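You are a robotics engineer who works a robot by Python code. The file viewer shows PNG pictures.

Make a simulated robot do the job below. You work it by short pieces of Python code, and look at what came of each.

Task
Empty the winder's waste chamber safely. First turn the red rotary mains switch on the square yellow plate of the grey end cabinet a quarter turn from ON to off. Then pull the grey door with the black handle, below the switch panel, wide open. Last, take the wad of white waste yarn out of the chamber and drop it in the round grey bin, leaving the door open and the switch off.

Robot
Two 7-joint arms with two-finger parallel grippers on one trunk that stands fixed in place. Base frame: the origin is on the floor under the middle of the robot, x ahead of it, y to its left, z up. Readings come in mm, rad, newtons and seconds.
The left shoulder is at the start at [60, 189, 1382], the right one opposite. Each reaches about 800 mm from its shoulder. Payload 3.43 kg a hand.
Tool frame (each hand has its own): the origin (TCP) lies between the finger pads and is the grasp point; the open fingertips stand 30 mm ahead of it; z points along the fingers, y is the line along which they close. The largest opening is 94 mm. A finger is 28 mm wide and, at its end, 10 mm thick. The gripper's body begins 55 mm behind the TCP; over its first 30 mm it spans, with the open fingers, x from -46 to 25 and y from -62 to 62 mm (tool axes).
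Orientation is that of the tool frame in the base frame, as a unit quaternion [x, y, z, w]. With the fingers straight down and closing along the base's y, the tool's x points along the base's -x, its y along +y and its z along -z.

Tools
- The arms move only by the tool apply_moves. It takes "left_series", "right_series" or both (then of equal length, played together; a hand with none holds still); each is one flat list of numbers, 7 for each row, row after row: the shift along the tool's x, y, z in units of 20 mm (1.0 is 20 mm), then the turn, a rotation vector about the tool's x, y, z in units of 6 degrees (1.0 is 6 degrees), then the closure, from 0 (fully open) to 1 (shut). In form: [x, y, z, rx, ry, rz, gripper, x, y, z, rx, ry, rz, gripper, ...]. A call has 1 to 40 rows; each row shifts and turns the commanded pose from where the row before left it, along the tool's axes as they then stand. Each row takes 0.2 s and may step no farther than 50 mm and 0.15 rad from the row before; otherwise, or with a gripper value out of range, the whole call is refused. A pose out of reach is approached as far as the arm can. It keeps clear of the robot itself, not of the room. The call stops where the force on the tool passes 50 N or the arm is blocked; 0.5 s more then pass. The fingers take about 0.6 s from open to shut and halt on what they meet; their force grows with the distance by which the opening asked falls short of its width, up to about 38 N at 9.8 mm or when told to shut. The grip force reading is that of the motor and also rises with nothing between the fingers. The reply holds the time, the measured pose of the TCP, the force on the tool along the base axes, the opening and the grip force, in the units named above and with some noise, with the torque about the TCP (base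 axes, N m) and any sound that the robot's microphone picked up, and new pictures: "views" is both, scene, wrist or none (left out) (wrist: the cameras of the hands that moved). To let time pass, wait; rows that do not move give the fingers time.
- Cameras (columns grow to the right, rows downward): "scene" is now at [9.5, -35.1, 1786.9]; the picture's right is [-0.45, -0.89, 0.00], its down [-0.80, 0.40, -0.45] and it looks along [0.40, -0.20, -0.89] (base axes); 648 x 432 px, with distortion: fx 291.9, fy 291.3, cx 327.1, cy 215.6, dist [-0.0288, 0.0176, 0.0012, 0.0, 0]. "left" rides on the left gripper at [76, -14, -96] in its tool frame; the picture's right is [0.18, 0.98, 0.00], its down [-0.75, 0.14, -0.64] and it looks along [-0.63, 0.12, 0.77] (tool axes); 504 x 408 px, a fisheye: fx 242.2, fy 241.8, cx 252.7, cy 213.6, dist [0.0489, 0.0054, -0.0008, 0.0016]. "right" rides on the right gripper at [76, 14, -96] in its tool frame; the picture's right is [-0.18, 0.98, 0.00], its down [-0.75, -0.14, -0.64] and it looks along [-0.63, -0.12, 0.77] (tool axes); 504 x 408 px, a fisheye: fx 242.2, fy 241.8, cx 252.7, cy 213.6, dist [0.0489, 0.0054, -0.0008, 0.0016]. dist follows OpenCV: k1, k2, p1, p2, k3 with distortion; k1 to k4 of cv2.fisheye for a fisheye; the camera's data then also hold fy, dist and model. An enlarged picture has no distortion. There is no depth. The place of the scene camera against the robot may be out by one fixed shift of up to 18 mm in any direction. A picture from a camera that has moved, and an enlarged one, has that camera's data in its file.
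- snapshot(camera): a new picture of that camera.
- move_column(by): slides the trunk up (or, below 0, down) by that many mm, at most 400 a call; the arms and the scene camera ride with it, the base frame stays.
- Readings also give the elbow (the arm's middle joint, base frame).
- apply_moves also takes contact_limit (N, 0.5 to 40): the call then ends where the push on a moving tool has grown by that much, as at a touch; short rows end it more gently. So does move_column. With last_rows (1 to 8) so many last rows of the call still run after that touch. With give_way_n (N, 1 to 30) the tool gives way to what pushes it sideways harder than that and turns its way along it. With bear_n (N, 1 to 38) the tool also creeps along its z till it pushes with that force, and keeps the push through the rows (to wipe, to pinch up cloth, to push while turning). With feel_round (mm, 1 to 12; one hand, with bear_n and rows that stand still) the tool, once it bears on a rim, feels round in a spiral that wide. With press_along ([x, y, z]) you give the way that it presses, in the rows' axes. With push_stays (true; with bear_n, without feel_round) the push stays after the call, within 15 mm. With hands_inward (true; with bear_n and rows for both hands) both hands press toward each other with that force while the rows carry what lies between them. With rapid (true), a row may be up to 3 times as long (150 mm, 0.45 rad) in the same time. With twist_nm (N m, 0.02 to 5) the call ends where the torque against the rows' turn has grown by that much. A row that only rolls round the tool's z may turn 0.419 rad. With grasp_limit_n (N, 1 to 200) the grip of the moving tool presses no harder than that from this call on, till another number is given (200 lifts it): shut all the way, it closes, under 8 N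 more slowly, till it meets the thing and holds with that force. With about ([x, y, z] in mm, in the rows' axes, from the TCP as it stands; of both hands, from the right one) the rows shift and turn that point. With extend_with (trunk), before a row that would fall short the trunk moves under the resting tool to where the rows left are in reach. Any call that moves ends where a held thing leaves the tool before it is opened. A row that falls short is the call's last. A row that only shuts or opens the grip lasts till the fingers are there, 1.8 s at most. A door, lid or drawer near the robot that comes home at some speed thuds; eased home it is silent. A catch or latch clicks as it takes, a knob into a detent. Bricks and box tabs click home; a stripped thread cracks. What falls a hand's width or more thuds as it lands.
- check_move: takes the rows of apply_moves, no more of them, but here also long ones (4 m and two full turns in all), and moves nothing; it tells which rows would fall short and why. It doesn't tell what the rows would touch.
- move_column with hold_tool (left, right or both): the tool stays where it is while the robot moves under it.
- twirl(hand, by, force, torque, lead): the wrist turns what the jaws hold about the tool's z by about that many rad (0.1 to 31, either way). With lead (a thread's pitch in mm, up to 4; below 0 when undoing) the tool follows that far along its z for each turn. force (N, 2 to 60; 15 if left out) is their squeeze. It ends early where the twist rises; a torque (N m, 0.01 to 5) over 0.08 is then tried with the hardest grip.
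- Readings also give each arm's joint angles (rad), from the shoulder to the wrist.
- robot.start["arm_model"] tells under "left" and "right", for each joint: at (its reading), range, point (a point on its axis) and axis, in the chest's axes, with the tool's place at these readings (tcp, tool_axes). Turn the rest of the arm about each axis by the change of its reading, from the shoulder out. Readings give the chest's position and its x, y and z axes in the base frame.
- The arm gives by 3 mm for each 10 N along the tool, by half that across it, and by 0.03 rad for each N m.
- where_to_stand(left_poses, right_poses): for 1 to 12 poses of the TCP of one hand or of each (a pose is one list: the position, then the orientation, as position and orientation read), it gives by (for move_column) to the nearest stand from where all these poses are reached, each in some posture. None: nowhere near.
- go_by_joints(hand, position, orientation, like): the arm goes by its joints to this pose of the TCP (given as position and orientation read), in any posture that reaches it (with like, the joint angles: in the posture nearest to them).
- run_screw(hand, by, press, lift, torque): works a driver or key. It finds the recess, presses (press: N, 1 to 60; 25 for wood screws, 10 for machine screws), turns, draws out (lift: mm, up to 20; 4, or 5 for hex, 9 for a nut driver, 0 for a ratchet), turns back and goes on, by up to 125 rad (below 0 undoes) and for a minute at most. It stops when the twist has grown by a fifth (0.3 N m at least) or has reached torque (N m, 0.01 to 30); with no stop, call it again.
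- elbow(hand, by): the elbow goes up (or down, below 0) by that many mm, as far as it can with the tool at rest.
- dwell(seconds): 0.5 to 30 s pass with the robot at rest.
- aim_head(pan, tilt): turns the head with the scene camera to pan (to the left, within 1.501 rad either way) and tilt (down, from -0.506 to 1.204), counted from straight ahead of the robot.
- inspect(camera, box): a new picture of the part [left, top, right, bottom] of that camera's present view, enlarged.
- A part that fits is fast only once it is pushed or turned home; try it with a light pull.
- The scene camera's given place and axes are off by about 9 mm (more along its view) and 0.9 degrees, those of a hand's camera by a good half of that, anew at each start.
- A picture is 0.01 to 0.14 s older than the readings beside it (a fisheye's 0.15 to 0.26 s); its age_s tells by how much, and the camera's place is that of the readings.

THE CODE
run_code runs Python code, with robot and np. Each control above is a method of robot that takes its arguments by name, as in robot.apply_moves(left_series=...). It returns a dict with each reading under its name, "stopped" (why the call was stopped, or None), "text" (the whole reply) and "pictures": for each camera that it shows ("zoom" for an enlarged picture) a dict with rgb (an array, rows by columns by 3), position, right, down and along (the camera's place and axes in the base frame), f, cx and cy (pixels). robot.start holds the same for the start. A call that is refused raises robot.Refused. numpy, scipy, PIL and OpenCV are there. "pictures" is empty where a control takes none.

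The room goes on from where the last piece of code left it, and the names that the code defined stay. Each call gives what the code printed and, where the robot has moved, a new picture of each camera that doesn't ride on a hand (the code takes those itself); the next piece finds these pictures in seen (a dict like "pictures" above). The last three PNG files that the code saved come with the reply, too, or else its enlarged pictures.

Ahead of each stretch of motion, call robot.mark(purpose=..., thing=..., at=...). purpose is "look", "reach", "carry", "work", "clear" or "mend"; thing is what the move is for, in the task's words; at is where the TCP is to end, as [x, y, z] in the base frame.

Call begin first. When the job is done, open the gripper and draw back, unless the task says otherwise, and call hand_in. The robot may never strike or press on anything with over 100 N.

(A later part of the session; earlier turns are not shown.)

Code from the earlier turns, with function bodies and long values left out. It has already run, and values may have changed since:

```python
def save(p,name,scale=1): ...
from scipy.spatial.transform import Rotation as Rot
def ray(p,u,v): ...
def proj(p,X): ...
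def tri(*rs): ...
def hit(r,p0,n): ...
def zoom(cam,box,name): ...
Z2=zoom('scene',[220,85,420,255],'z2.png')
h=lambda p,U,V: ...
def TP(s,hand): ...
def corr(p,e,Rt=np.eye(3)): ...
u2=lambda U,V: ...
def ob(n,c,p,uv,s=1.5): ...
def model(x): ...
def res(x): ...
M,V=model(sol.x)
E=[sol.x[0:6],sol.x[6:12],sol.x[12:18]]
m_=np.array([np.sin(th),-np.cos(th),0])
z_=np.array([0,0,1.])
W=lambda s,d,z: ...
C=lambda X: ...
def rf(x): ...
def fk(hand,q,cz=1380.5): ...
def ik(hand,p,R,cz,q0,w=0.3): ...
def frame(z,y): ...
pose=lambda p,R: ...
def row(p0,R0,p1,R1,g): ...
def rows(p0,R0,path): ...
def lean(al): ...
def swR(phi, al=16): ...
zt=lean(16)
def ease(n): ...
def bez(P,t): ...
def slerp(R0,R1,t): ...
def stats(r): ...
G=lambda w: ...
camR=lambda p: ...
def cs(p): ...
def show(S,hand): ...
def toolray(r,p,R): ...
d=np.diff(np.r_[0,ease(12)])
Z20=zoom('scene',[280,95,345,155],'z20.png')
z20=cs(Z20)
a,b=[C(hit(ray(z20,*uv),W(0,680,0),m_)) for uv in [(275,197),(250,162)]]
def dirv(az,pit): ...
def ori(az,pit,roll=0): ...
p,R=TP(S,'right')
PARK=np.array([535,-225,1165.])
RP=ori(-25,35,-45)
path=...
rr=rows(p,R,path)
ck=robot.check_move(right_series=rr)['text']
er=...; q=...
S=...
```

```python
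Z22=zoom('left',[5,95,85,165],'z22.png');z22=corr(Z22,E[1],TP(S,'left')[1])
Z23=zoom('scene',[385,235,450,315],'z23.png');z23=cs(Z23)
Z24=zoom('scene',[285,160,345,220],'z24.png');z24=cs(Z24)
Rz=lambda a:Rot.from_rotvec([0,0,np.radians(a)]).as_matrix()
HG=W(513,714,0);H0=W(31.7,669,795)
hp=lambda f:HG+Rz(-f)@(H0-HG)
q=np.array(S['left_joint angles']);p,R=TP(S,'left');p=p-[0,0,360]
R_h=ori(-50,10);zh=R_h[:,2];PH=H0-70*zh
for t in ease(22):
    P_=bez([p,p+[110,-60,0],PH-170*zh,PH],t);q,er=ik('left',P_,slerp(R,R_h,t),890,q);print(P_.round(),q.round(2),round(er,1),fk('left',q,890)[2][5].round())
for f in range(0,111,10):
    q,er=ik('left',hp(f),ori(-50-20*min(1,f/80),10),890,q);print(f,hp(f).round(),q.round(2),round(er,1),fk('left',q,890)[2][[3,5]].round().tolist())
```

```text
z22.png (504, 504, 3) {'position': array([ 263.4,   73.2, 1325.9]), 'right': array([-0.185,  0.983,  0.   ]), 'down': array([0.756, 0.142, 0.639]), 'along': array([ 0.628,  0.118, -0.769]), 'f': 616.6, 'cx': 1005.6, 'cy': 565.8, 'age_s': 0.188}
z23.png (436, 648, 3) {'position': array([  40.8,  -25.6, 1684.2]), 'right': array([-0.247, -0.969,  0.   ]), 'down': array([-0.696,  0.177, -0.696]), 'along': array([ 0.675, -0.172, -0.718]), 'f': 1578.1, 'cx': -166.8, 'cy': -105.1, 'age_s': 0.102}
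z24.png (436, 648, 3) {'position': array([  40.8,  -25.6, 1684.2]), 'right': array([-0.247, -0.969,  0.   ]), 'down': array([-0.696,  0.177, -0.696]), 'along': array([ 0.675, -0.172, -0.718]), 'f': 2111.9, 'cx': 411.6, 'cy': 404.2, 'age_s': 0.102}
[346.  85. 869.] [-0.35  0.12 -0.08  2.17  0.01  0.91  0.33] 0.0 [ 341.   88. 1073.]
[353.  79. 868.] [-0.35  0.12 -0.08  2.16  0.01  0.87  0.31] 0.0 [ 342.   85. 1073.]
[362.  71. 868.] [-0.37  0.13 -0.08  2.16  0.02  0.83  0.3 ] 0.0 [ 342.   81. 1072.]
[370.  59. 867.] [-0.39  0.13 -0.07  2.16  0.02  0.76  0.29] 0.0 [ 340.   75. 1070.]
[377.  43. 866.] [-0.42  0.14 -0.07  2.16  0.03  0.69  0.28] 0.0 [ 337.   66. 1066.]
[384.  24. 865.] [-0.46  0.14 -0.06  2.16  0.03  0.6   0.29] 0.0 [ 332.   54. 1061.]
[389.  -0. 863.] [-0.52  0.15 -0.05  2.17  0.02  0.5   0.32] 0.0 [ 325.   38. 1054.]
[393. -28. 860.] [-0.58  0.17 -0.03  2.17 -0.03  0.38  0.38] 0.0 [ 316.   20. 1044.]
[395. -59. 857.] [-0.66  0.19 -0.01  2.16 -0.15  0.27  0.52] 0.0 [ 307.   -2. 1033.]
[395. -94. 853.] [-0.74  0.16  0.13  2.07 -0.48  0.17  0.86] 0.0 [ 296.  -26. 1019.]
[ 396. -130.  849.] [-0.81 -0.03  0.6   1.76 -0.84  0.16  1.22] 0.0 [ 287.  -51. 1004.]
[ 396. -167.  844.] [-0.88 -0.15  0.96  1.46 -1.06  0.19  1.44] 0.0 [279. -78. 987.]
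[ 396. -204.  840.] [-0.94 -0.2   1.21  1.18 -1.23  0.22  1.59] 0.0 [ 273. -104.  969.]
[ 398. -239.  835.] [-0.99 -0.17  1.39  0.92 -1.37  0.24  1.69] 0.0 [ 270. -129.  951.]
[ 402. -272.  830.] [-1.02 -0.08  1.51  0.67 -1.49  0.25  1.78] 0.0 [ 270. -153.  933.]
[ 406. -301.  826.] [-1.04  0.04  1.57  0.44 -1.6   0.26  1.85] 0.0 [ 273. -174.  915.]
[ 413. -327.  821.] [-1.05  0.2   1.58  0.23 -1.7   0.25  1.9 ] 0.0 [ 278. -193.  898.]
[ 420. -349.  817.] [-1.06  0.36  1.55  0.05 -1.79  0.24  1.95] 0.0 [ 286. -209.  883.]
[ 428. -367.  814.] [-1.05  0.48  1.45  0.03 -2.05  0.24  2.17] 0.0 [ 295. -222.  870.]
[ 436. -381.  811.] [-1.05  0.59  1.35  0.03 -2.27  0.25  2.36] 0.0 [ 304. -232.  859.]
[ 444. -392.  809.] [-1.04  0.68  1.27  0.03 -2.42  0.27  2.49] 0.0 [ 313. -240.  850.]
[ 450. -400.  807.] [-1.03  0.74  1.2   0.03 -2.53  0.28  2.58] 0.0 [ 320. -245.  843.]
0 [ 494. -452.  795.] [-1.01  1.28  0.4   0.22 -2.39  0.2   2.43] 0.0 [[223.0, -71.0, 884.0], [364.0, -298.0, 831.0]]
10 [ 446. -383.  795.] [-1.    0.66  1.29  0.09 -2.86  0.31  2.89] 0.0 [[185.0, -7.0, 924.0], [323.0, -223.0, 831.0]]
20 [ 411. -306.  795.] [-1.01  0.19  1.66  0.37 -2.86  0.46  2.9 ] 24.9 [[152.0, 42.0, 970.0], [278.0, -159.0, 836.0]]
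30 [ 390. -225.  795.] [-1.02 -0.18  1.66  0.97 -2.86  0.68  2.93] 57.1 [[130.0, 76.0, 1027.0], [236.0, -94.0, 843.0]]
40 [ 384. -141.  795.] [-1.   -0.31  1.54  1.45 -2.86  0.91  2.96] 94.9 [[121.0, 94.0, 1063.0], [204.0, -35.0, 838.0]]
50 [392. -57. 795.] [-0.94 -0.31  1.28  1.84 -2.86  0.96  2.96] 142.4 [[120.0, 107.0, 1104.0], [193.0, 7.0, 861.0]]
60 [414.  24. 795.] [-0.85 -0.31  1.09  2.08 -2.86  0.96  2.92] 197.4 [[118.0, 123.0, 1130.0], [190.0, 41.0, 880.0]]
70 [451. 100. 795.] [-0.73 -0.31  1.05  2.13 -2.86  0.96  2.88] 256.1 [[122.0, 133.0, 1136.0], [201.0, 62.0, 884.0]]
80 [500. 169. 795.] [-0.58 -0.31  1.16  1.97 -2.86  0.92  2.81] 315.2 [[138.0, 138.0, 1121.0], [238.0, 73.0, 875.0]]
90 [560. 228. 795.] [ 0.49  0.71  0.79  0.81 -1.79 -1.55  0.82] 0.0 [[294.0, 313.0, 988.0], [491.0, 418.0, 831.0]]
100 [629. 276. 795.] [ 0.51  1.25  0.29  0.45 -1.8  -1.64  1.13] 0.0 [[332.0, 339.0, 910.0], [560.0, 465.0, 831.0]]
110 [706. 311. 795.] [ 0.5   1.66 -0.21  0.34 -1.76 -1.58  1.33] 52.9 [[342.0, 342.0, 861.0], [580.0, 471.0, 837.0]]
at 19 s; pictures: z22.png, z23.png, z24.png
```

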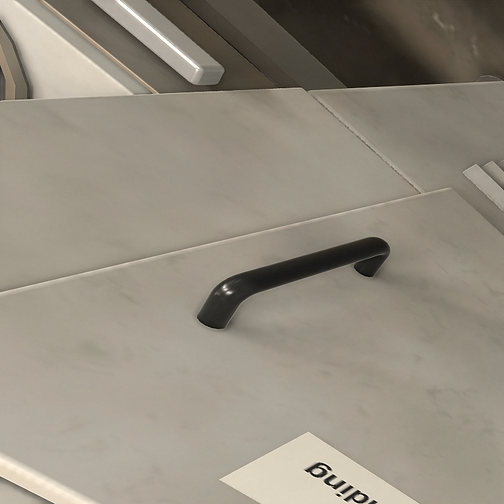

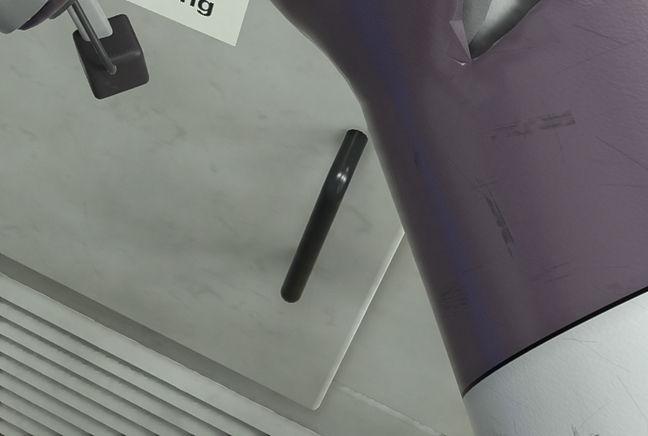

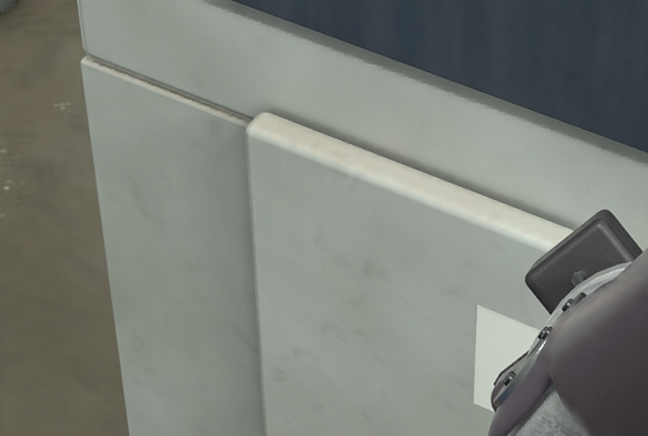

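```python
for n,a,b in [('topfoot',(212,322),(356,136)),('topbend',(232,290),(340,182)),('botbend',(380,247),(291,294)),('doorBR',(451,188),(317,410)),('labBR',(308,432),(235,46))]:
    X,er=tri(ray(z22,*a),ray(z23,*b));print(n,C(X),np.round(er,1))
print('doorTL',C(hit(ray(z24,248,130),W(0,708,0),m_)))
robot.mark(purpose='reach',thing='grey door with the black handle',at=list(map(float,H0)))
S=robot.move_column(by=-360,hold_tool='right');print(S['text'])
```

```text
topfoot [ 34.183 698.575 864.459] [0.3 0.3]
topbend [ 31.983 664.046 860.073] [0.6 0.6]
botbend [ 33.723 661.348 728.753] [0.9 0.9]
doorBR [-14.427 700.855 538.308] [0.2 0.2]
labBR [120.473 698.302 898.521] [0. 0.]
doorTL [ 517.107  708.    1012.99 ]
t: 25.7
left_position: [338.4, 89.1, 869.6]
left_orientation: [0.0, 1.0, -0.001, -0.001]
left_ft_force: [0.3, 0.3, -0.6]
left_moment: [0.0, 0.04, 0.04]
left_gripper_width: 94.1
left_grip_force: 0.1
left_joint angles: [-0.346, 0.066, 0.009, 2.128, 0.0, 0.939, 0.346]
left_elbow: [109.7, 166.7, 1208.0]
right_position: [537.7, -231.4, 1166.9]
right_orientation: [-0.163, 0.872, -0.263, 0.378]
right_ft_force: [-0.1, 0.3, 0.3]
right_moment: [-0.01, -0.03, -0.02]
right_gripper_width: 75.5
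right_grip_force: 0.1
right_joint angles: [-0.082, 0.131, -0.075, 1.349, -0.524, 0.913, -0.147]
right_elbow: [126.0, -183.9, 1204.5]
trunk travel left (down, up): [-464.0, 526.0]
chest position: [1.8, -1.1, 892.6]
chest axes: [[1.0, 0.0, -0.0009], [0.0, 1.0, 0.0002], [0.0009, -0.0002, 1.0]]
head pan, tilt: [-0.25, 0.799]
at 26 s; pictures: scene
```

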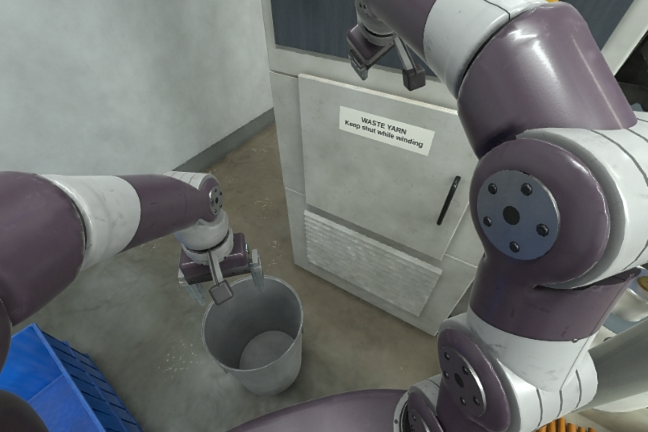

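```python
p,R=TP(S,'left')
L2=robot.snapshot(camera='left')['pictures']['left'];save(L2,'l2.png',2);l2=corr(L2,E[1],R)
Z25=zoom('scene',[405,140,490,270],'z25.png');z25=cs(Z25)
H0=W(32.5,664,800);print(proj(l2,H0),proj(z25,[W(32.5,664,860),W(32.5,664,725),W(32.5,703,860)]))
SHL=np.array([60.7,188.7,0]);azs=lambda X:np.degrees(np.arctan2(X[1]-SHL[1],X[0]-SHL[0]))
AZ0=-54;R_h=ori(AZ0,4);zh=R_h[:,2];PH=H0-75*zh
def lpath(n=24):
    o=[]
    for t in ease(n):
        P_=bez([p,p+[140,-70,0],PH-100*zh+[20,40,0],PH],t)
        a=azs(P_);w=np.clip((t-.75)/.25,0,1);a=a*(1-w)+AZ0*w
        o.append((P_,ori(a,90-86*min(1,t/.85),azs(p)*(1-t)),G(94-44*t)))
    return o
path=lpath();rr=rows(p,R,path);print(stats(rr),robot.check_move(left_series=rr)['text'])
q=np.array(S['left_joint angles'])
for P_,R_,g in path:
    q,er=ik('left',P_,R_,892,q);print(P_.round(),q.round(2),round(er,1),fk('left',q,892)[2][[3,5]].round().tolist())
HG=W(513,710,0)
arc=[(hp(f),ori(AZ0-14*min(1,f/80),4),1.) for f in range(0,101,10)]
print(robot.check_move(left_series=rows(p,R,path+arc))['text'])
for P_,R_,g in arc:
    q,er=ik('left',P_,R_,892,q);print(P_.round(),q.round(2),round(er,1),fk('left',q,892)[2][[3,5]].round().tolist())
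```

```text
z25.png (436, 648, 3) {'position': array([  40.2,  -25.5, 1325.3]), 'right': array([-0.247, -0.969,  0.   ]), 'down': array([-0.696,  0.177, -0.696]), 'along': array([ 0.675, -0.172, -0.718]), 'f': 969.1, 'cx': -78.6, 'cy': 254.2, 'age_s': 0.103}
[[-65.817 209.151]] [[344.648 153.812]
 [293.732 278.18 ]
 [357.764 125.251]]
(24, np.float64(33.23584560160291), np.float64(0.11943049070364624)) every row is in reach
[346.  85. 870.] [-0.35  0.07  0.01  2.12 -0.    0.91  0.34] 0.0 [[115.0, 169.0, 1206.0], [340.0, 87.0, 1074.0]]
[354.  80. 869.] [-0.36  0.07  0.01  2.12 -0.    0.87  0.33] 0.0 [[117.0, 168.0, 1206.0], [341.0, 85.0, 1074.0]]
[364.  72. 869.] [-0.37  0.08  0.02  2.11 -0.    0.81  0.32] 0.0 [[119.0, 166.0, 1205.0], [341.0, 81.0, 1072.0]]
[375.  61. 868.] [-0.38  0.09  0.02  2.11  0.    0.75  0.31] 0.0 [[121.0, 164.0, 1205.0], [341.0, 75.0, 1070.0]]
[386.  48. 867.] [-0.41  0.09  0.03  2.11  0.    0.66  0.3 ] 0.0 [[124.0, 161.0, 1204.0], [340.0, 68.0, 1065.0]]
[396.  31. 865.] [-0.44  0.1   0.04  2.11  0.    0.57  0.28] 0.0 [[127.0, 157.0, 1202.0], [337.0, 59.0, 1059.0]]
[405.  11. 862.] [-0.47  0.11  0.06  2.11  0.    0.45  0.27] 0.0 [[131.0, 152.0, 1201.0], [334.0, 48.0, 1050.0]]
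[413. -12. 859.] [-0.52  0.13  0.08  2.11  0.    0.33  0.25] 0.0 [[136.0, 146.0, 1198.0], [329.0, 36.0, 1039.0]]
[420. -38. 855.] [-0.56  0.15  0.11  2.11  0.    0.19  0.23] 0.0 [[143.0, 137.0, 1194.0], [324.0, 22.0, 1025.0]]
[425. -67. 850.] [-0.61  0.18  0.14  2.1   0.01  0.04  0.2 ] 0.0 [[151.0, 125.0, 1189.0], [319.0, 7.0, 1009.0]]
[428. -98. 845.] [-0.66  0.22  0.17  2.09 -0.   -0.11  0.2 ] 0.0 [[161.0, 111.0, 1181.0], [314.0, -9.0, 991.0]]
[ 431. -130.  840.] [-0.71  0.27  0.2   2.06 -0.   -0.27  0.17] 0.0 [[171.0, 93.0, 1171.0], [311.0, -27.0, 970.0]]
[ 432. -163.  835.] [-0.76  0.34  0.23  2.01 -0.   -0.42  0.15] 0.0 [[181.0, 74.0, 1158.0], [308.0, -46.0, 948.0]]
[ 432. -196.  830.] [-0.8   0.41  0.25  1.96 -0.   -0.56  0.13] 0.0 [[191.0, 54.0, 1142.0], [307.0, -65.0, 926.0]]
[ 433. -227.  825.] [-0.84  0.49  0.27  1.89 -0.   -0.68  0.12] 0.0 [[200.0, 33.0, 1124.0], [306.0, -86.0, 903.0]]
[ 433. -256.  821.] [-0.87  0.57  0.28  1.81 -0.   -0.79  0.1 ] 0.0 [[207.0, 14.0, 1104.0], [307.0, -106.0, 881.0]]
[ 434. -283.  817.] [-0.9   0.66  0.28  1.72 -0.01 -0.88  0.08] 0.0 [[213.0, -4.0, 1084.0], [310.0, -126.0, 859.0]]
[ 435. -307.  813.] [-0.92  0.74  0.28  1.63 -0.01 -0.96  0.07] 0.0 [[218.0, -19.0, 1063.0], [313.0, -144.0, 839.0]]
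[ 436. -328.  811.] [-0.94  0.82  0.27  1.55 -0.   -0.99  0.05] 0.0 [[221.0, -32.0, 1044.0], [316.0, -163.0, 825.0]]
[ 438. -346.  809.] [-0.96  0.87  0.24  1.48  0.01 -0.95  0.03] 0.0 [[220.0, -40.0, 1035.0], [319.0, -180.0, 823.0]]
[ 440. -361.  807.] [-0.97  0.91  0.22  1.42  0.03 -0.91  0.01] 0.0 [[220.0, -46.0, 1027.0], [321.0, -195.0, 822.0]]
[ 443. -372.  806.] [-0.98  0.95  0.2   1.37  0.05 -0.87 -0.01] 0.0 [[220.0, -51.0, 1019.0], [323.0, -206.0, 821.0]]
[ 445. -381.  806.] [-0.99  0.98  0.18  1.33  0.06 -0.85 -0.03] 0.0 [[220.0, -55.0, 1013.0], [325.0, -216.0, 820.0]]
[ 447. -388.  805.] [-1.    1.    0.17  1.3   0.07 -0.83 -0.05] 0.0 [[220.0, -58.0, 1009.0], [327.0, -222.0, 820.0]]
every row is in reach
[ 491. -448.  800.] [-0.99  1.36 -0.03  0.81  0.1  -0.5  -0.08] 0.0 [[235.0, -77.0, 931.0], [371.0, -283.0, 814.0]]
[ 443. -379.  800.] [-0.98  0.98  0.18  1.34  0.01 -0.87 -0.  ] 0.0 [[223.0, -53.0, 1011.0], [328.0, -210.0, 814.0]]
[ 409. -302.  800.] [-0.93  0.75  0.33  1.68 -0.08 -1.12  0.03] 0.0 [[219.0, -24.0, 1053.0], [299.0, -130.0, 814.0]]
[ 388. -221.  800.] [-0.81  0.6   0.44  1.94 -0.23 -1.34  0.04] 0.0 [[228.0, 13.0, 1075.0], [283.0, -45.0, 814.0]]
[ 382. -137.  800.] [-0.58  0.5   0.52  2.11 -0.48 -1.5   0.  ] 0.0 [[252.0, 62.0, 1085.0], [282.0, 42.0, 814.0]]
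[390. -53. 800.] [-0.25  0.47  0.56  2.18 -0.84 -1.54 -0.05] 0.0 [[279.0, 133.0, 1086.0], [296.0, 129.0, 814.0]]
[413.  28. 800.] [ 0.09  0.5   0.52  2.12 -1.22 -1.5   0.  ] 0.0 [[290.0, 210.0, 1085.0], [325.0, 213.0, 814.0]]
[449. 104. 800.] [ 0.32  0.6   0.43  1.94 -1.49 -1.49  0.17] 0.0 [[292.0, 266.0, 1075.0], [367.0, 291.0, 814.0]]
[498. 172. 800.] [ 0.45  0.77  0.31  1.68 -1.66 -1.53  0.39] 0.0 [[301.0, 304.0, 1052.0], [422.0, 362.0, 814.0]]
[558. 231. 800.] [ 0.5   0.99  0.17  1.35 -1.71 -1.58  0.63] 0.0 [[317.0, 330.0, 1011.0], [482.0, 421.0, 814.0]]
[628. 278. 800.] [ 0.52  1.37 -0.05  0.82 -1.7  -1.65  0.99] 0.0 [[337.0, 346.0, 930.0], [551.0, 468.0, 814.0]]
at 26 s; pictures: scene, l2.png, z25.png
```

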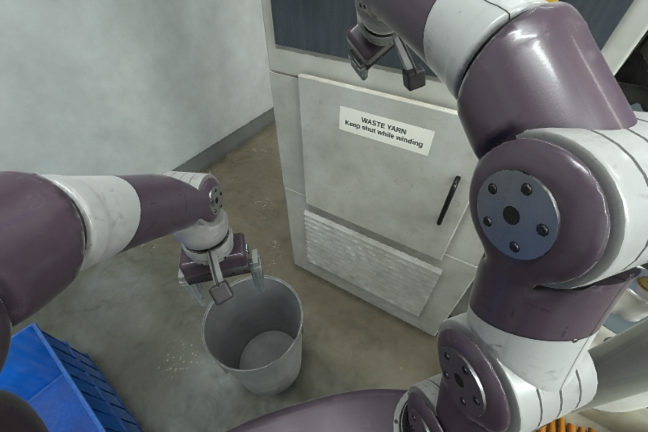

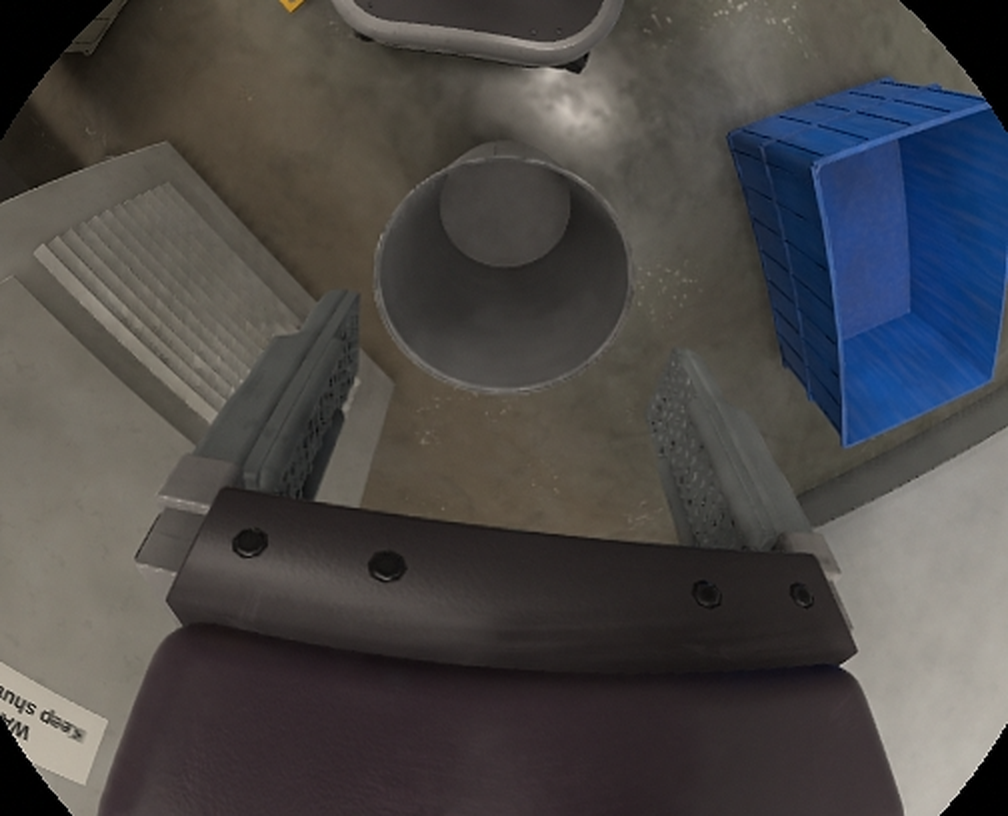

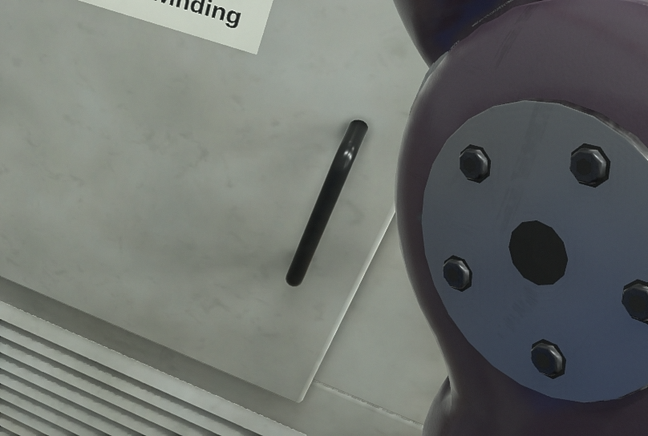

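```python
robot.mark(purpose='reach',thing='black handle of the grey door',at=list(map(float,PH)))
S=robot.apply_moves(left_series=rr);show(S,'left');CL=(path[-1][0],path[-1][1])
p,R=TP(S,'left');print(p-CL[0],Rot.from_matrix(R@CL[1].T).as_rotvec())
L3=robot.snapshot(camera='left')['pictures']['left'];save(L3,'l3.png',2);l3=corr(L3,E[1],R)
print(proj(l3,[W(32.5,664,860),W(32.5,664,800),W(32.5,664,725),W(32.5,703,725)])*2+.5)
Z26=zoom('scene',[385,150,490,280],'z26.png');z26=cs(Z26)
```

```text
t 31.8 stop None | p [ 445.6 -388.2  805.4] C [ 42.7 589.4 805.4] z [ 0.587 -0.806 -0.073] | F [0.0, 0.0, 0.3] M [0.06, 0.0, 0.03] w 49.0 gf 0.0 
 q [-0.997, 0.963, 0.237, 1.258, 0.077, -0.82, -0.052] chest [1.7, -1.2, 892.0] []
[-1.294 -0.4    0.168] [ 0.004 -0.     0.001]
[[482.557 426.088]
 [506.577 301.012]
 [546.895 101.308]
 [552.317 107.753]]
z26.png (436, 648, 3) {'position': array([  40.6,  -27. , 1325.3]), 'right': array([-0.247, -0.969, -0.001]), 'down': array([-0.696,  0.178, -0.696]), 'along': array([ 0.674, -0.171, -0.718]), 'f': 969.7, 'cx': -45.4, 'cy': 220.6, 'age_s': 0.107}
at 32 s; pictures: scene, l3.png, z26.png
```

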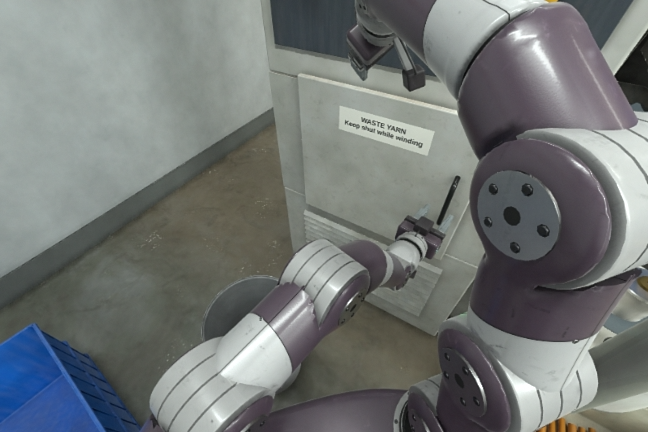

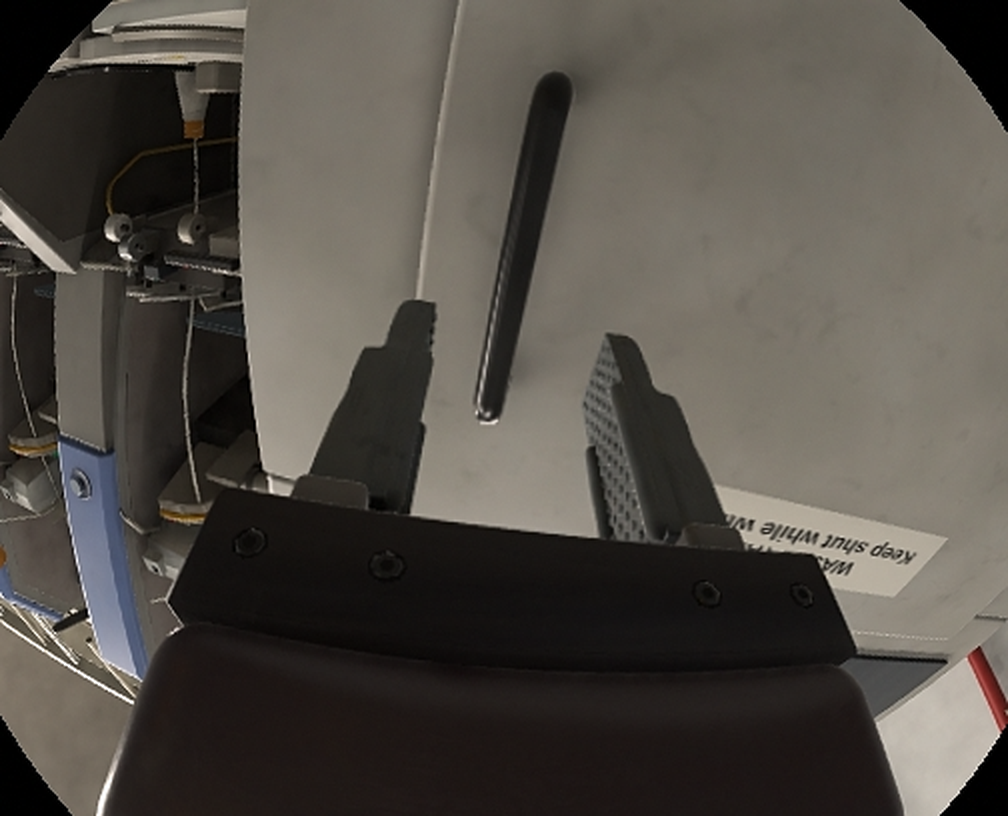

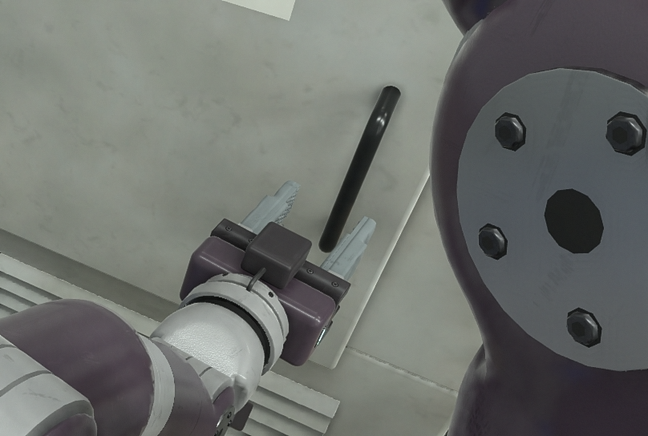

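```python
for n,rs in [('top',[h(l3,488,413),ray(z26,381,117),ray(z22,232,290)]),('bot',[h(l3,553,90),ray(z26,328,244),ray(z22,380,247)]),('labBL',[h(l3,948,538),ray(cs(Z2),241,142),h(l2,108,720)]),('labTL',[h(l3,896,597),ray(cs(Z2),236,110),h(l2,86,785)])]:
    X,er=tri(*rs);print(n,C(X),np.round(er,1),C(tri(*rs[:2])[0]))
print([C(hit(h(l3,*uv),W(0,665,0),m_)) for uv in [(512,200),(547,204),(492,300),(523,303)]])
print([proj(l3,p+R@[V['tw'],sg*24.5,30])*2+.5 for sg in(-1,1)])
```

```text
top [ 31.667 670.186 857.123] [1.8 1.5 1.8] [ 32.206 671.901 857.675]
bot [ 32.125 669.525 720.578] [1.3 0.4 0.9] [ 32.543 670.179 720.203]
labBL [378.497 704.032 893.525] [0.2 1.5 1.6] [379.71  704.265 894.025]
labTL [379.032 703.754 962.002] [0.9 0.7 0.6] [379.408 703.785 962.257]
[array([ 27.279, 665.   , 761.638]), array([ 39.788, 665.   , 760.441]), array([ 26.77 , 665.   , 801.246]), array([ 38.802, 665.   , 799.717])]
[array([[428.844, 303.032]]), array([[594.336, 330.438]])]
at 32 s; pictures: none, as the robot has not moved
```

```python
HGR=W(32.3,663.5,795)
robot.mark(purpose='reach',thing='black handle of the grey door',at=list(map(float,HGR)))
tgt=HGR+(CL[0]-p)*0.7
path=[(CL[0]+(tgt-CL[0])*t,CL[1],G(50-16*t)) for t in ease(7)]+[(tgt,CL[1],1.)]
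S=robot.apply_moves(left_series=rows(*CL,path));show(S,'left');CL=(path[-1][0],path[-1][1])
p,R=TP(S,'left');print(p-CL[0])
L4=robot.snapshot(camera='left')['pictures']['left'];save(L4,'l4.png',2)
Z27=zoom('scene',[410,165,480,240],'z27.png')
```

```text
t 34.1 stop None | p [ 491.8 -448.6  795.8] C [ 33.  664.8 795.8] z [ 0.589 -0.804 -0.075] | F [-2.9, -1.0, 0.1] M [-0.03, -0.01, 0.12] w 17.7 gf 38.1 
 q [-0.99, 1.337, 0.024, 0.778, 0.106, -0.499, -0.094] chest [1.5, -1.7, 892.0] []
[ 0.519 -0.765  0.918]
z27.png (436, 648, 3) {'position': array([  40.3,  -27.7, 1325.2]), 'right': array([-0.247, -0.969, -0.002]), 'down': array([-0.696,  0.178, -0.696]), 'along': array([ 0.675, -0.171, -0.718]), 'f': 1682.2, 'cx': -359.5, 'cy': 295.0, 'age_s': 0.105}
at 34 s; pictures: scene, l4.png, z27.png
```

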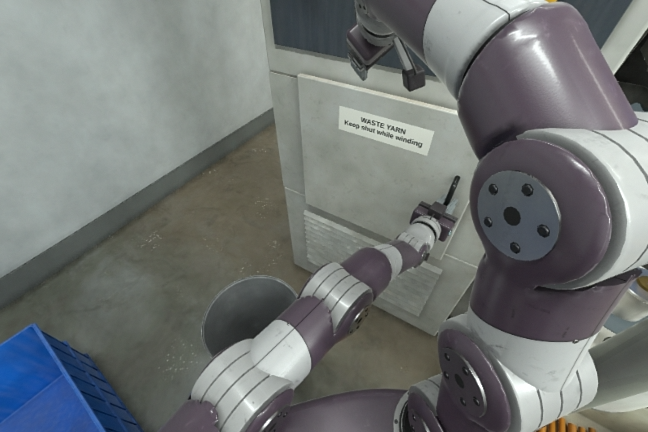

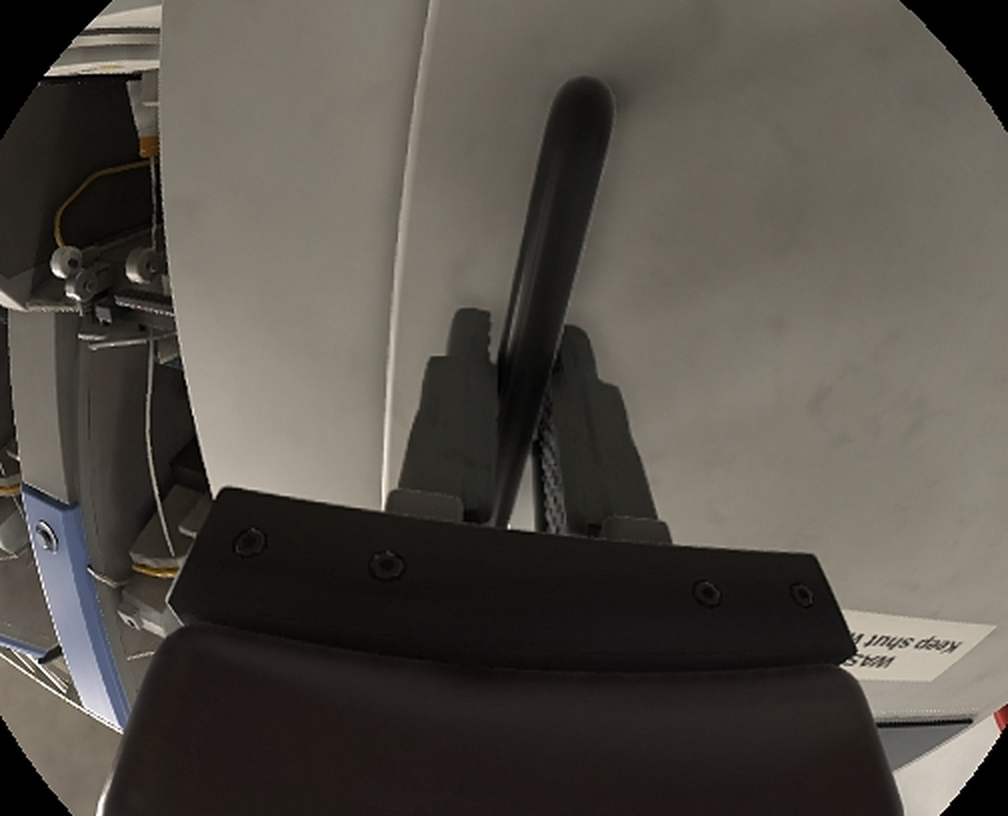

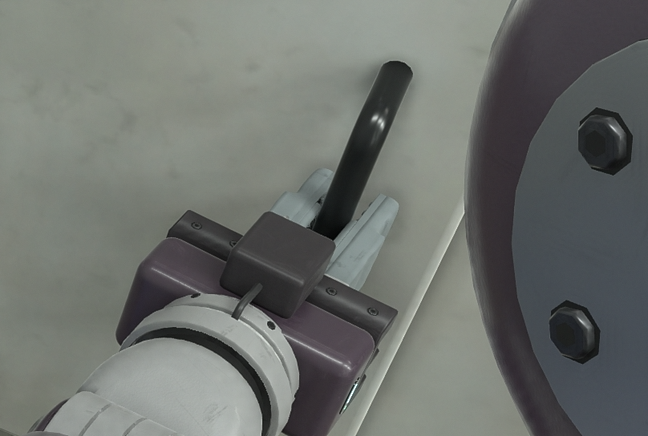

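```python
HG=W(511,711,0);H0=CL[0].copy()
azf=lambda f:AZ0-14*min(1,f/80)
robot.mark(purpose='work',thing='grey door with the black handle',at=list(map(float,hp(100))))
fs=[.4,1,1.8,3,4.6,6.6,9,11.6,14.2,16.6,18.6,20]
path=[(hp(f),ori(azf(f),4),1.) for f in fs]
S=robot.apply_moves(left_series=rows(*CL,path));show(S,'left');CL=(path[-1][0],path[-1][1])
def dstate():
    p,R=TP(S,'left');r=(p-HG)*[1,1,0];u=r/np.linalg.norm(r);t=np.cross(u,z_);F=np.array(S['left_ft_force']);r0=(H0-HG)*[1,1,0]
    print('angle',np.degrees(np.arctan2(np.cross(u,r0)[2],u@r0)).round(1),'err r,t',((p-CL[0])@u).round(1),((p-CL[0])@t).round(1),'F r,t',(F@u).round(1),(F@t).round(1))
dstate()
L5=robot.snapshot(camera='left')['pictures']['left'];save(L5,'l5.png',2)
Z28=zoom('scene',[275,55,345,115],'z28.png')
```

```text
t 36.8 stop None | p [ 406.1 -304.3  796.9] C [ 73.8 502.1 796.9] z [ 0.535 -0.842 -0.067] | F [-10.0, -3.3, 1.6] M [-0.02, -0.1, -0.09] w 16.7 gf 37.7 
 q [-0.932, 0.705, 0.445, 1.602, -0.08, -1.117, 0.024] chest [0.3, -1.0, 893.5] []
angle 19.9 err r,t 4.4 -0.7 F r,t 10.5 0.2
z28.png (436, 648, 3) {'position': array([  38.4,  -26.8, 1325.4]), 'right': array([-0.247, -0.969, -0.001]), 'down': array([-0.695,  0.178, -0.697]), 'along': array([ 0.676, -0.171, -0.717]), 'f': 2078.1, 'cx': 447.0, 'cy': 1157.1, 'age_s': 0.102}
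at 37 s; pictures: scene, l5.png, z28.png
```

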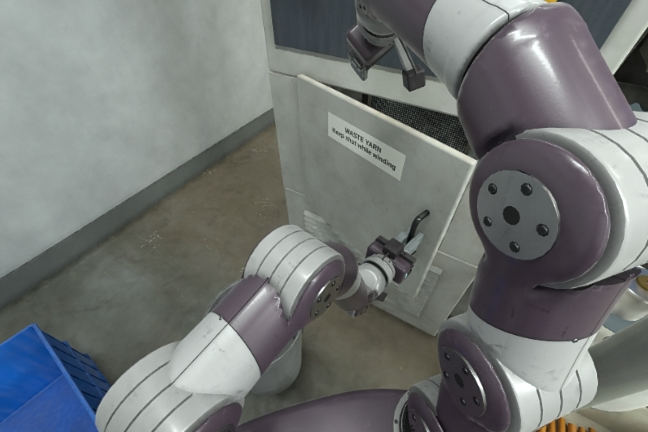

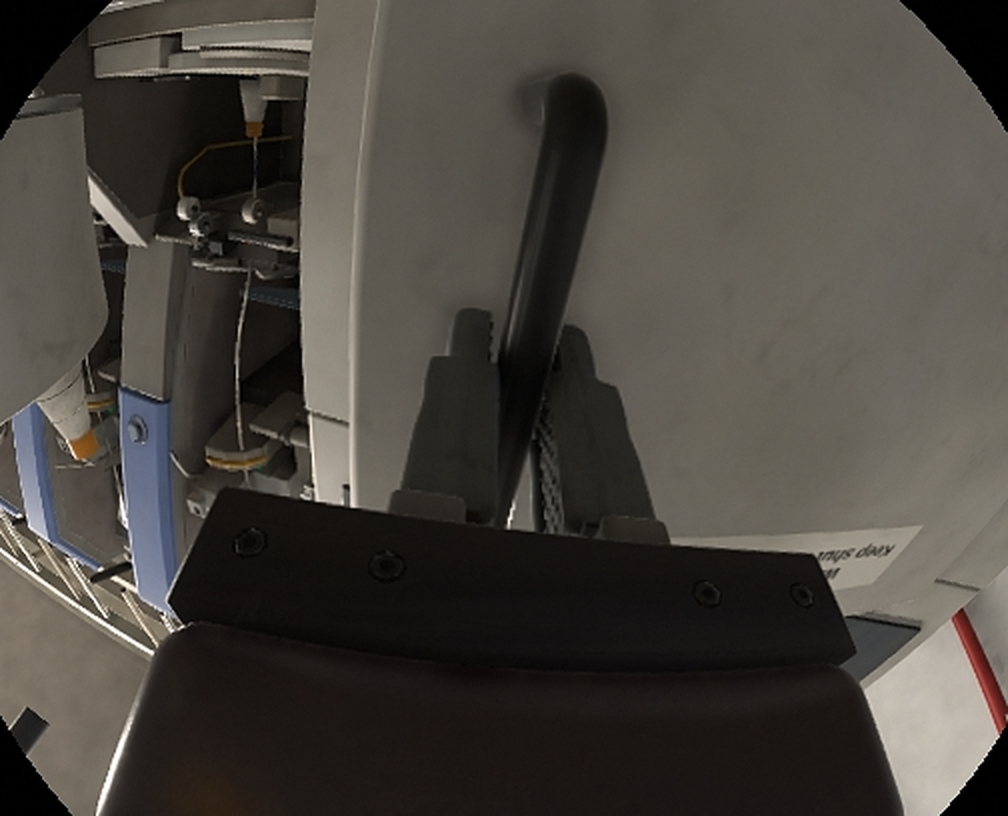

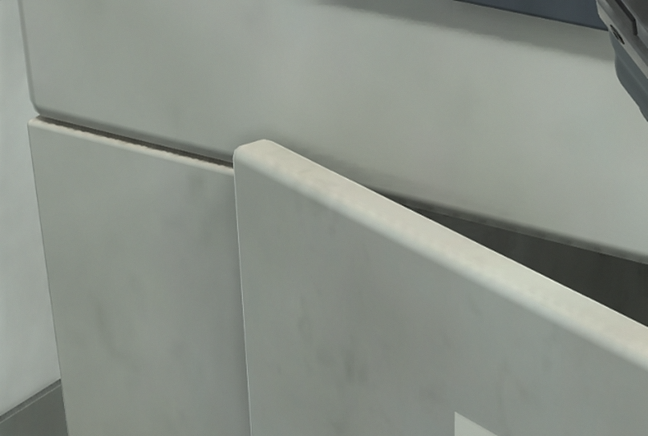

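```python
HG=W(511,700,0)
fs=20+40*ease(14)
path=[(hp(f),ori(azf(f),4),1.) for f in fs]
rr=rows(*CL,path);print(stats(rr))
S=robot.apply_moves(left_series=rr,grasp_limit_n=15);show(S,'left');CL=(path[-1][0],path[-1][1])
dstate()
L6=robot.snapshot(camera='left')['pictures']['left'];save(L6,'l6.png',2)
Z29=zoom('scene',[275,55,345,115],'z29.png')
Z30=zoom('scene',[290,70,490,270],'z30.png')
```

```text
(14, np.float64(32.55268602570342), np.float64(0.011889795907132685))
t 40.0 stop None | p [397.9  25.7 794.9] C [300.5 262.1 794.9] z [ 0.426 -0.902 -0.067] | F [-12.7, 3.8, 2.5] M [-0.05, -0.16, -0.19] w 13.8 gf 15.2 
 q [0.087, 0.401, 0.698, 2.046, -1.22, -1.503, -0.009] chest [0.3, 0.4, 892.2] []
angle 60.0 err r,t 6.7 0.1 F r,t 13.2 -0.7
z29.png (436, 648, 3) {'position': array([  38.6,  -24.4, 1325.4]), 'right': array([-0.246, -0.969,  0.001]), 'down': array([-0.695,  0.176, -0.697]), 'along': array([ 0.676, -0.172, -0.717]), 'f': 2078.1, 'cx': 447.0, 'cy': 1157.1, 'age_s': 0.116}
z30.png (436, 648, 3) {'position': array([  38.6,  -24.4, 1325.4]), 'right': array([-0.246, -0.969,  0.001]), 'down': array([-0.695,  0.176, -0.697]), 'along': array([ 0.676, -0.172, -0.717]), 'f': 628.3, 'cx': 186.7, 'cy': 318.2, 'age_s': 0.116}
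at 40 s; pictures: scene, l6.png, z29.png, z30.png
```

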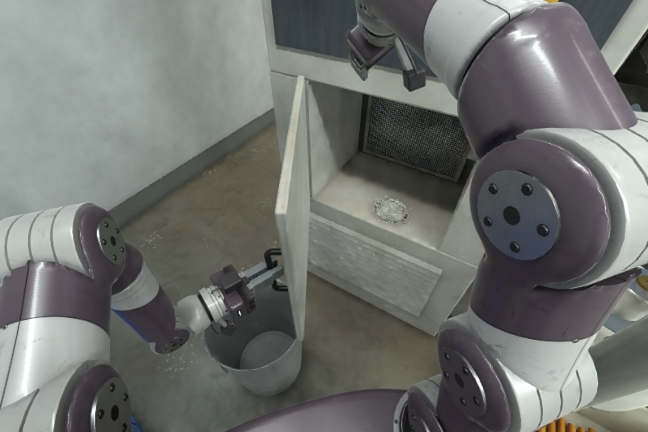

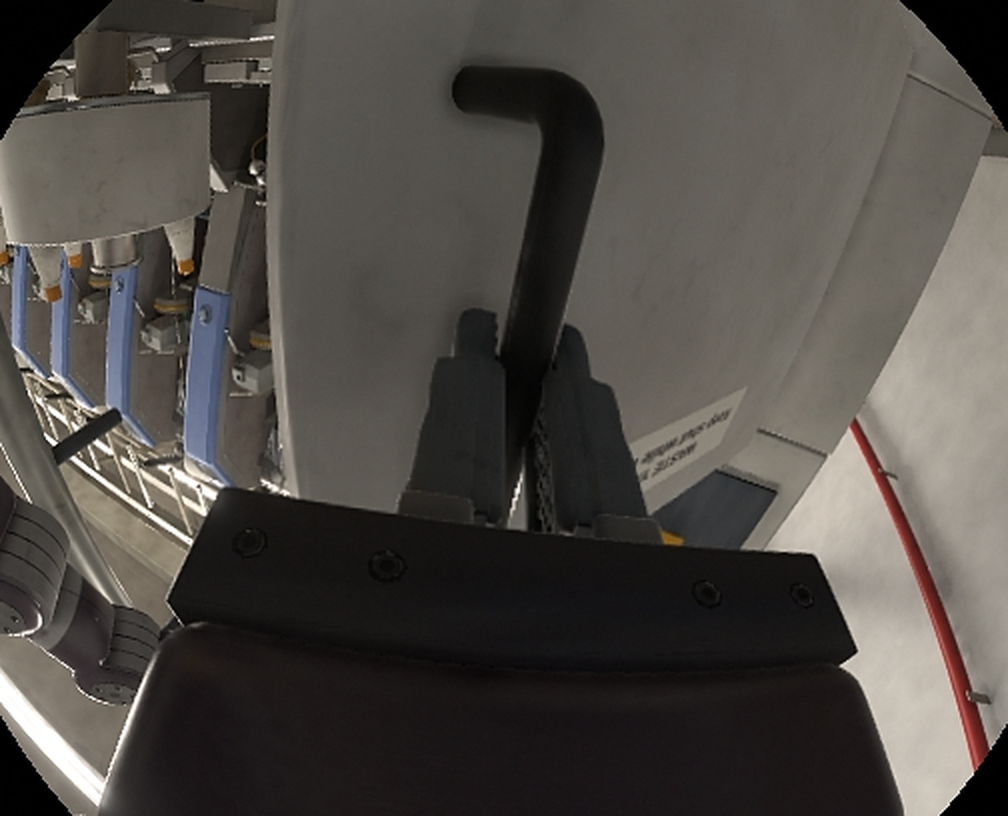

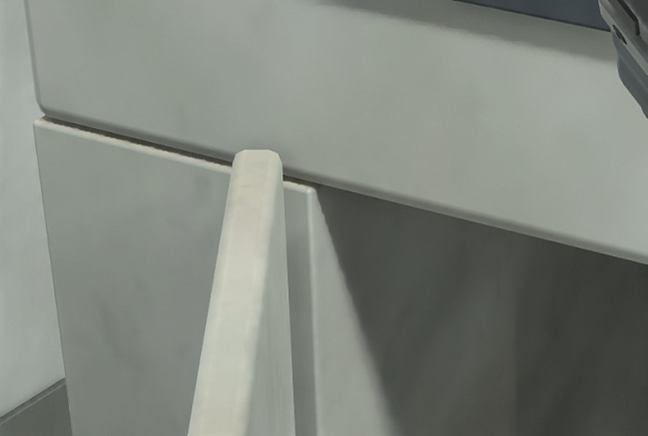

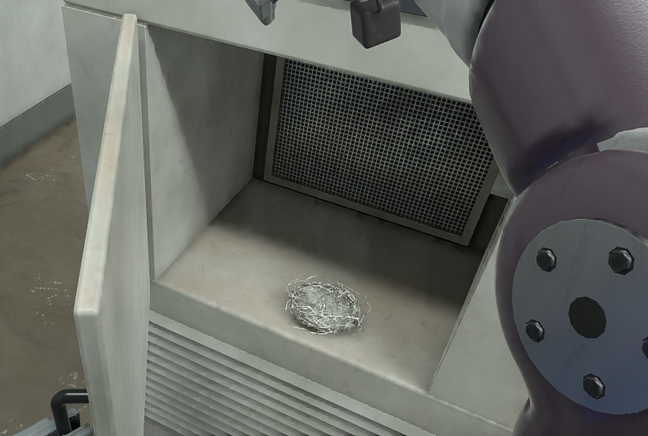

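```python
HG=W(522,700,0)
fs=60+27*ease(9)
path=[(hp(f),ori(azf(f),4),1.) for f in fs]
S=robot.apply_moves(left_series=rows(*CL,path));show(S,'left');CL=(path[-1][0],path[-1][1]);dstate()
if S['stopped'] is None and np.linalg.norm(S['left_ft_force'])<14:
    path=[(hp(f),ori(azf(f),4),1.) for f in np.linspace(87,99,13)[1:]]
    rr=rows(*CL,path);ck=robot.check_move(left_series=rr)['text'];print(ck)
    if ck.startswith('every'):
        S=robot.apply_moves(left_series=rr,contact_limit=12);show(S,'left');CL=(path[-1][0],path[-1][1]);dstate()
L7=robot.snapshot(camera='left')['pictures']['left'];save(L7,'l7.png',2)
Z31=zoom('scene',[355,180,430,240],'z31.png')
Z32=zoom('scene',[60,110,260,290],'z32.png')
```

```text
t 42.1 stop None | p [523.6 225.9 796.1] C [530.7 208.6 796.1] z [ 0.375 -0.925 -0.07 ] | F [0.5, -0.9, 0.8] M [0.01, -0.17, -0.09] w 13.8 gf 15.4 
 q [0.532, 0.827, 0.375, 1.395, -1.731, -1.587, 0.529] chest [2.5, -0.3, 893.0] []
angle 86.8 err r,t 1.3 -1.7 F r,t -1.0 -0.3
every row is in reach
t 47.2 stop None | p [605.4 289.  795.6] C [633.2 221.4 795.6] z [ 0.375 -0.925 -0.07 ] | F [-1.0, 2.6, 0.4] M [0.01, -0.15, -0.11] w 13.8 gf 15.3 
 q [0.555, 1.234, 0.113, 0.867, -1.728, -1.662, 0.904] chest [0.3, 1.2, 892.6] []
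angle 98.9 err r,t 1.1 -1.1 F r,t 2.7 0.5
z31.png (436, 648, 3) {'position': array([  41.6,  -23.4, 1325.3]), 'right': array([-0.246, -0.969,  0.002]), 'down': array([-0.696,  0.176, -0.696]), 'along': array([ 0.674, -0.173, -0.718]), 'f': 2109.1, 'cx': -150.2, 'cy': 259.2, 'age_s': 0.106}
z32.png (436, 648, 3) {'position': array([  41.6,  -23.4, 1325.3]), 'right': array([-0.246, -0.969,  0.002]), 'down': array([-0.696,  0.176, -0.696]), 'along': array([ 0.674, -0.173, -0.718]), 'f': 697.6, 'cx': 727.3, 'cy': 256.8, 'age_s': 0.106}
at 47 s; pictures: scene, l7.png, z31.png, z32.png
```

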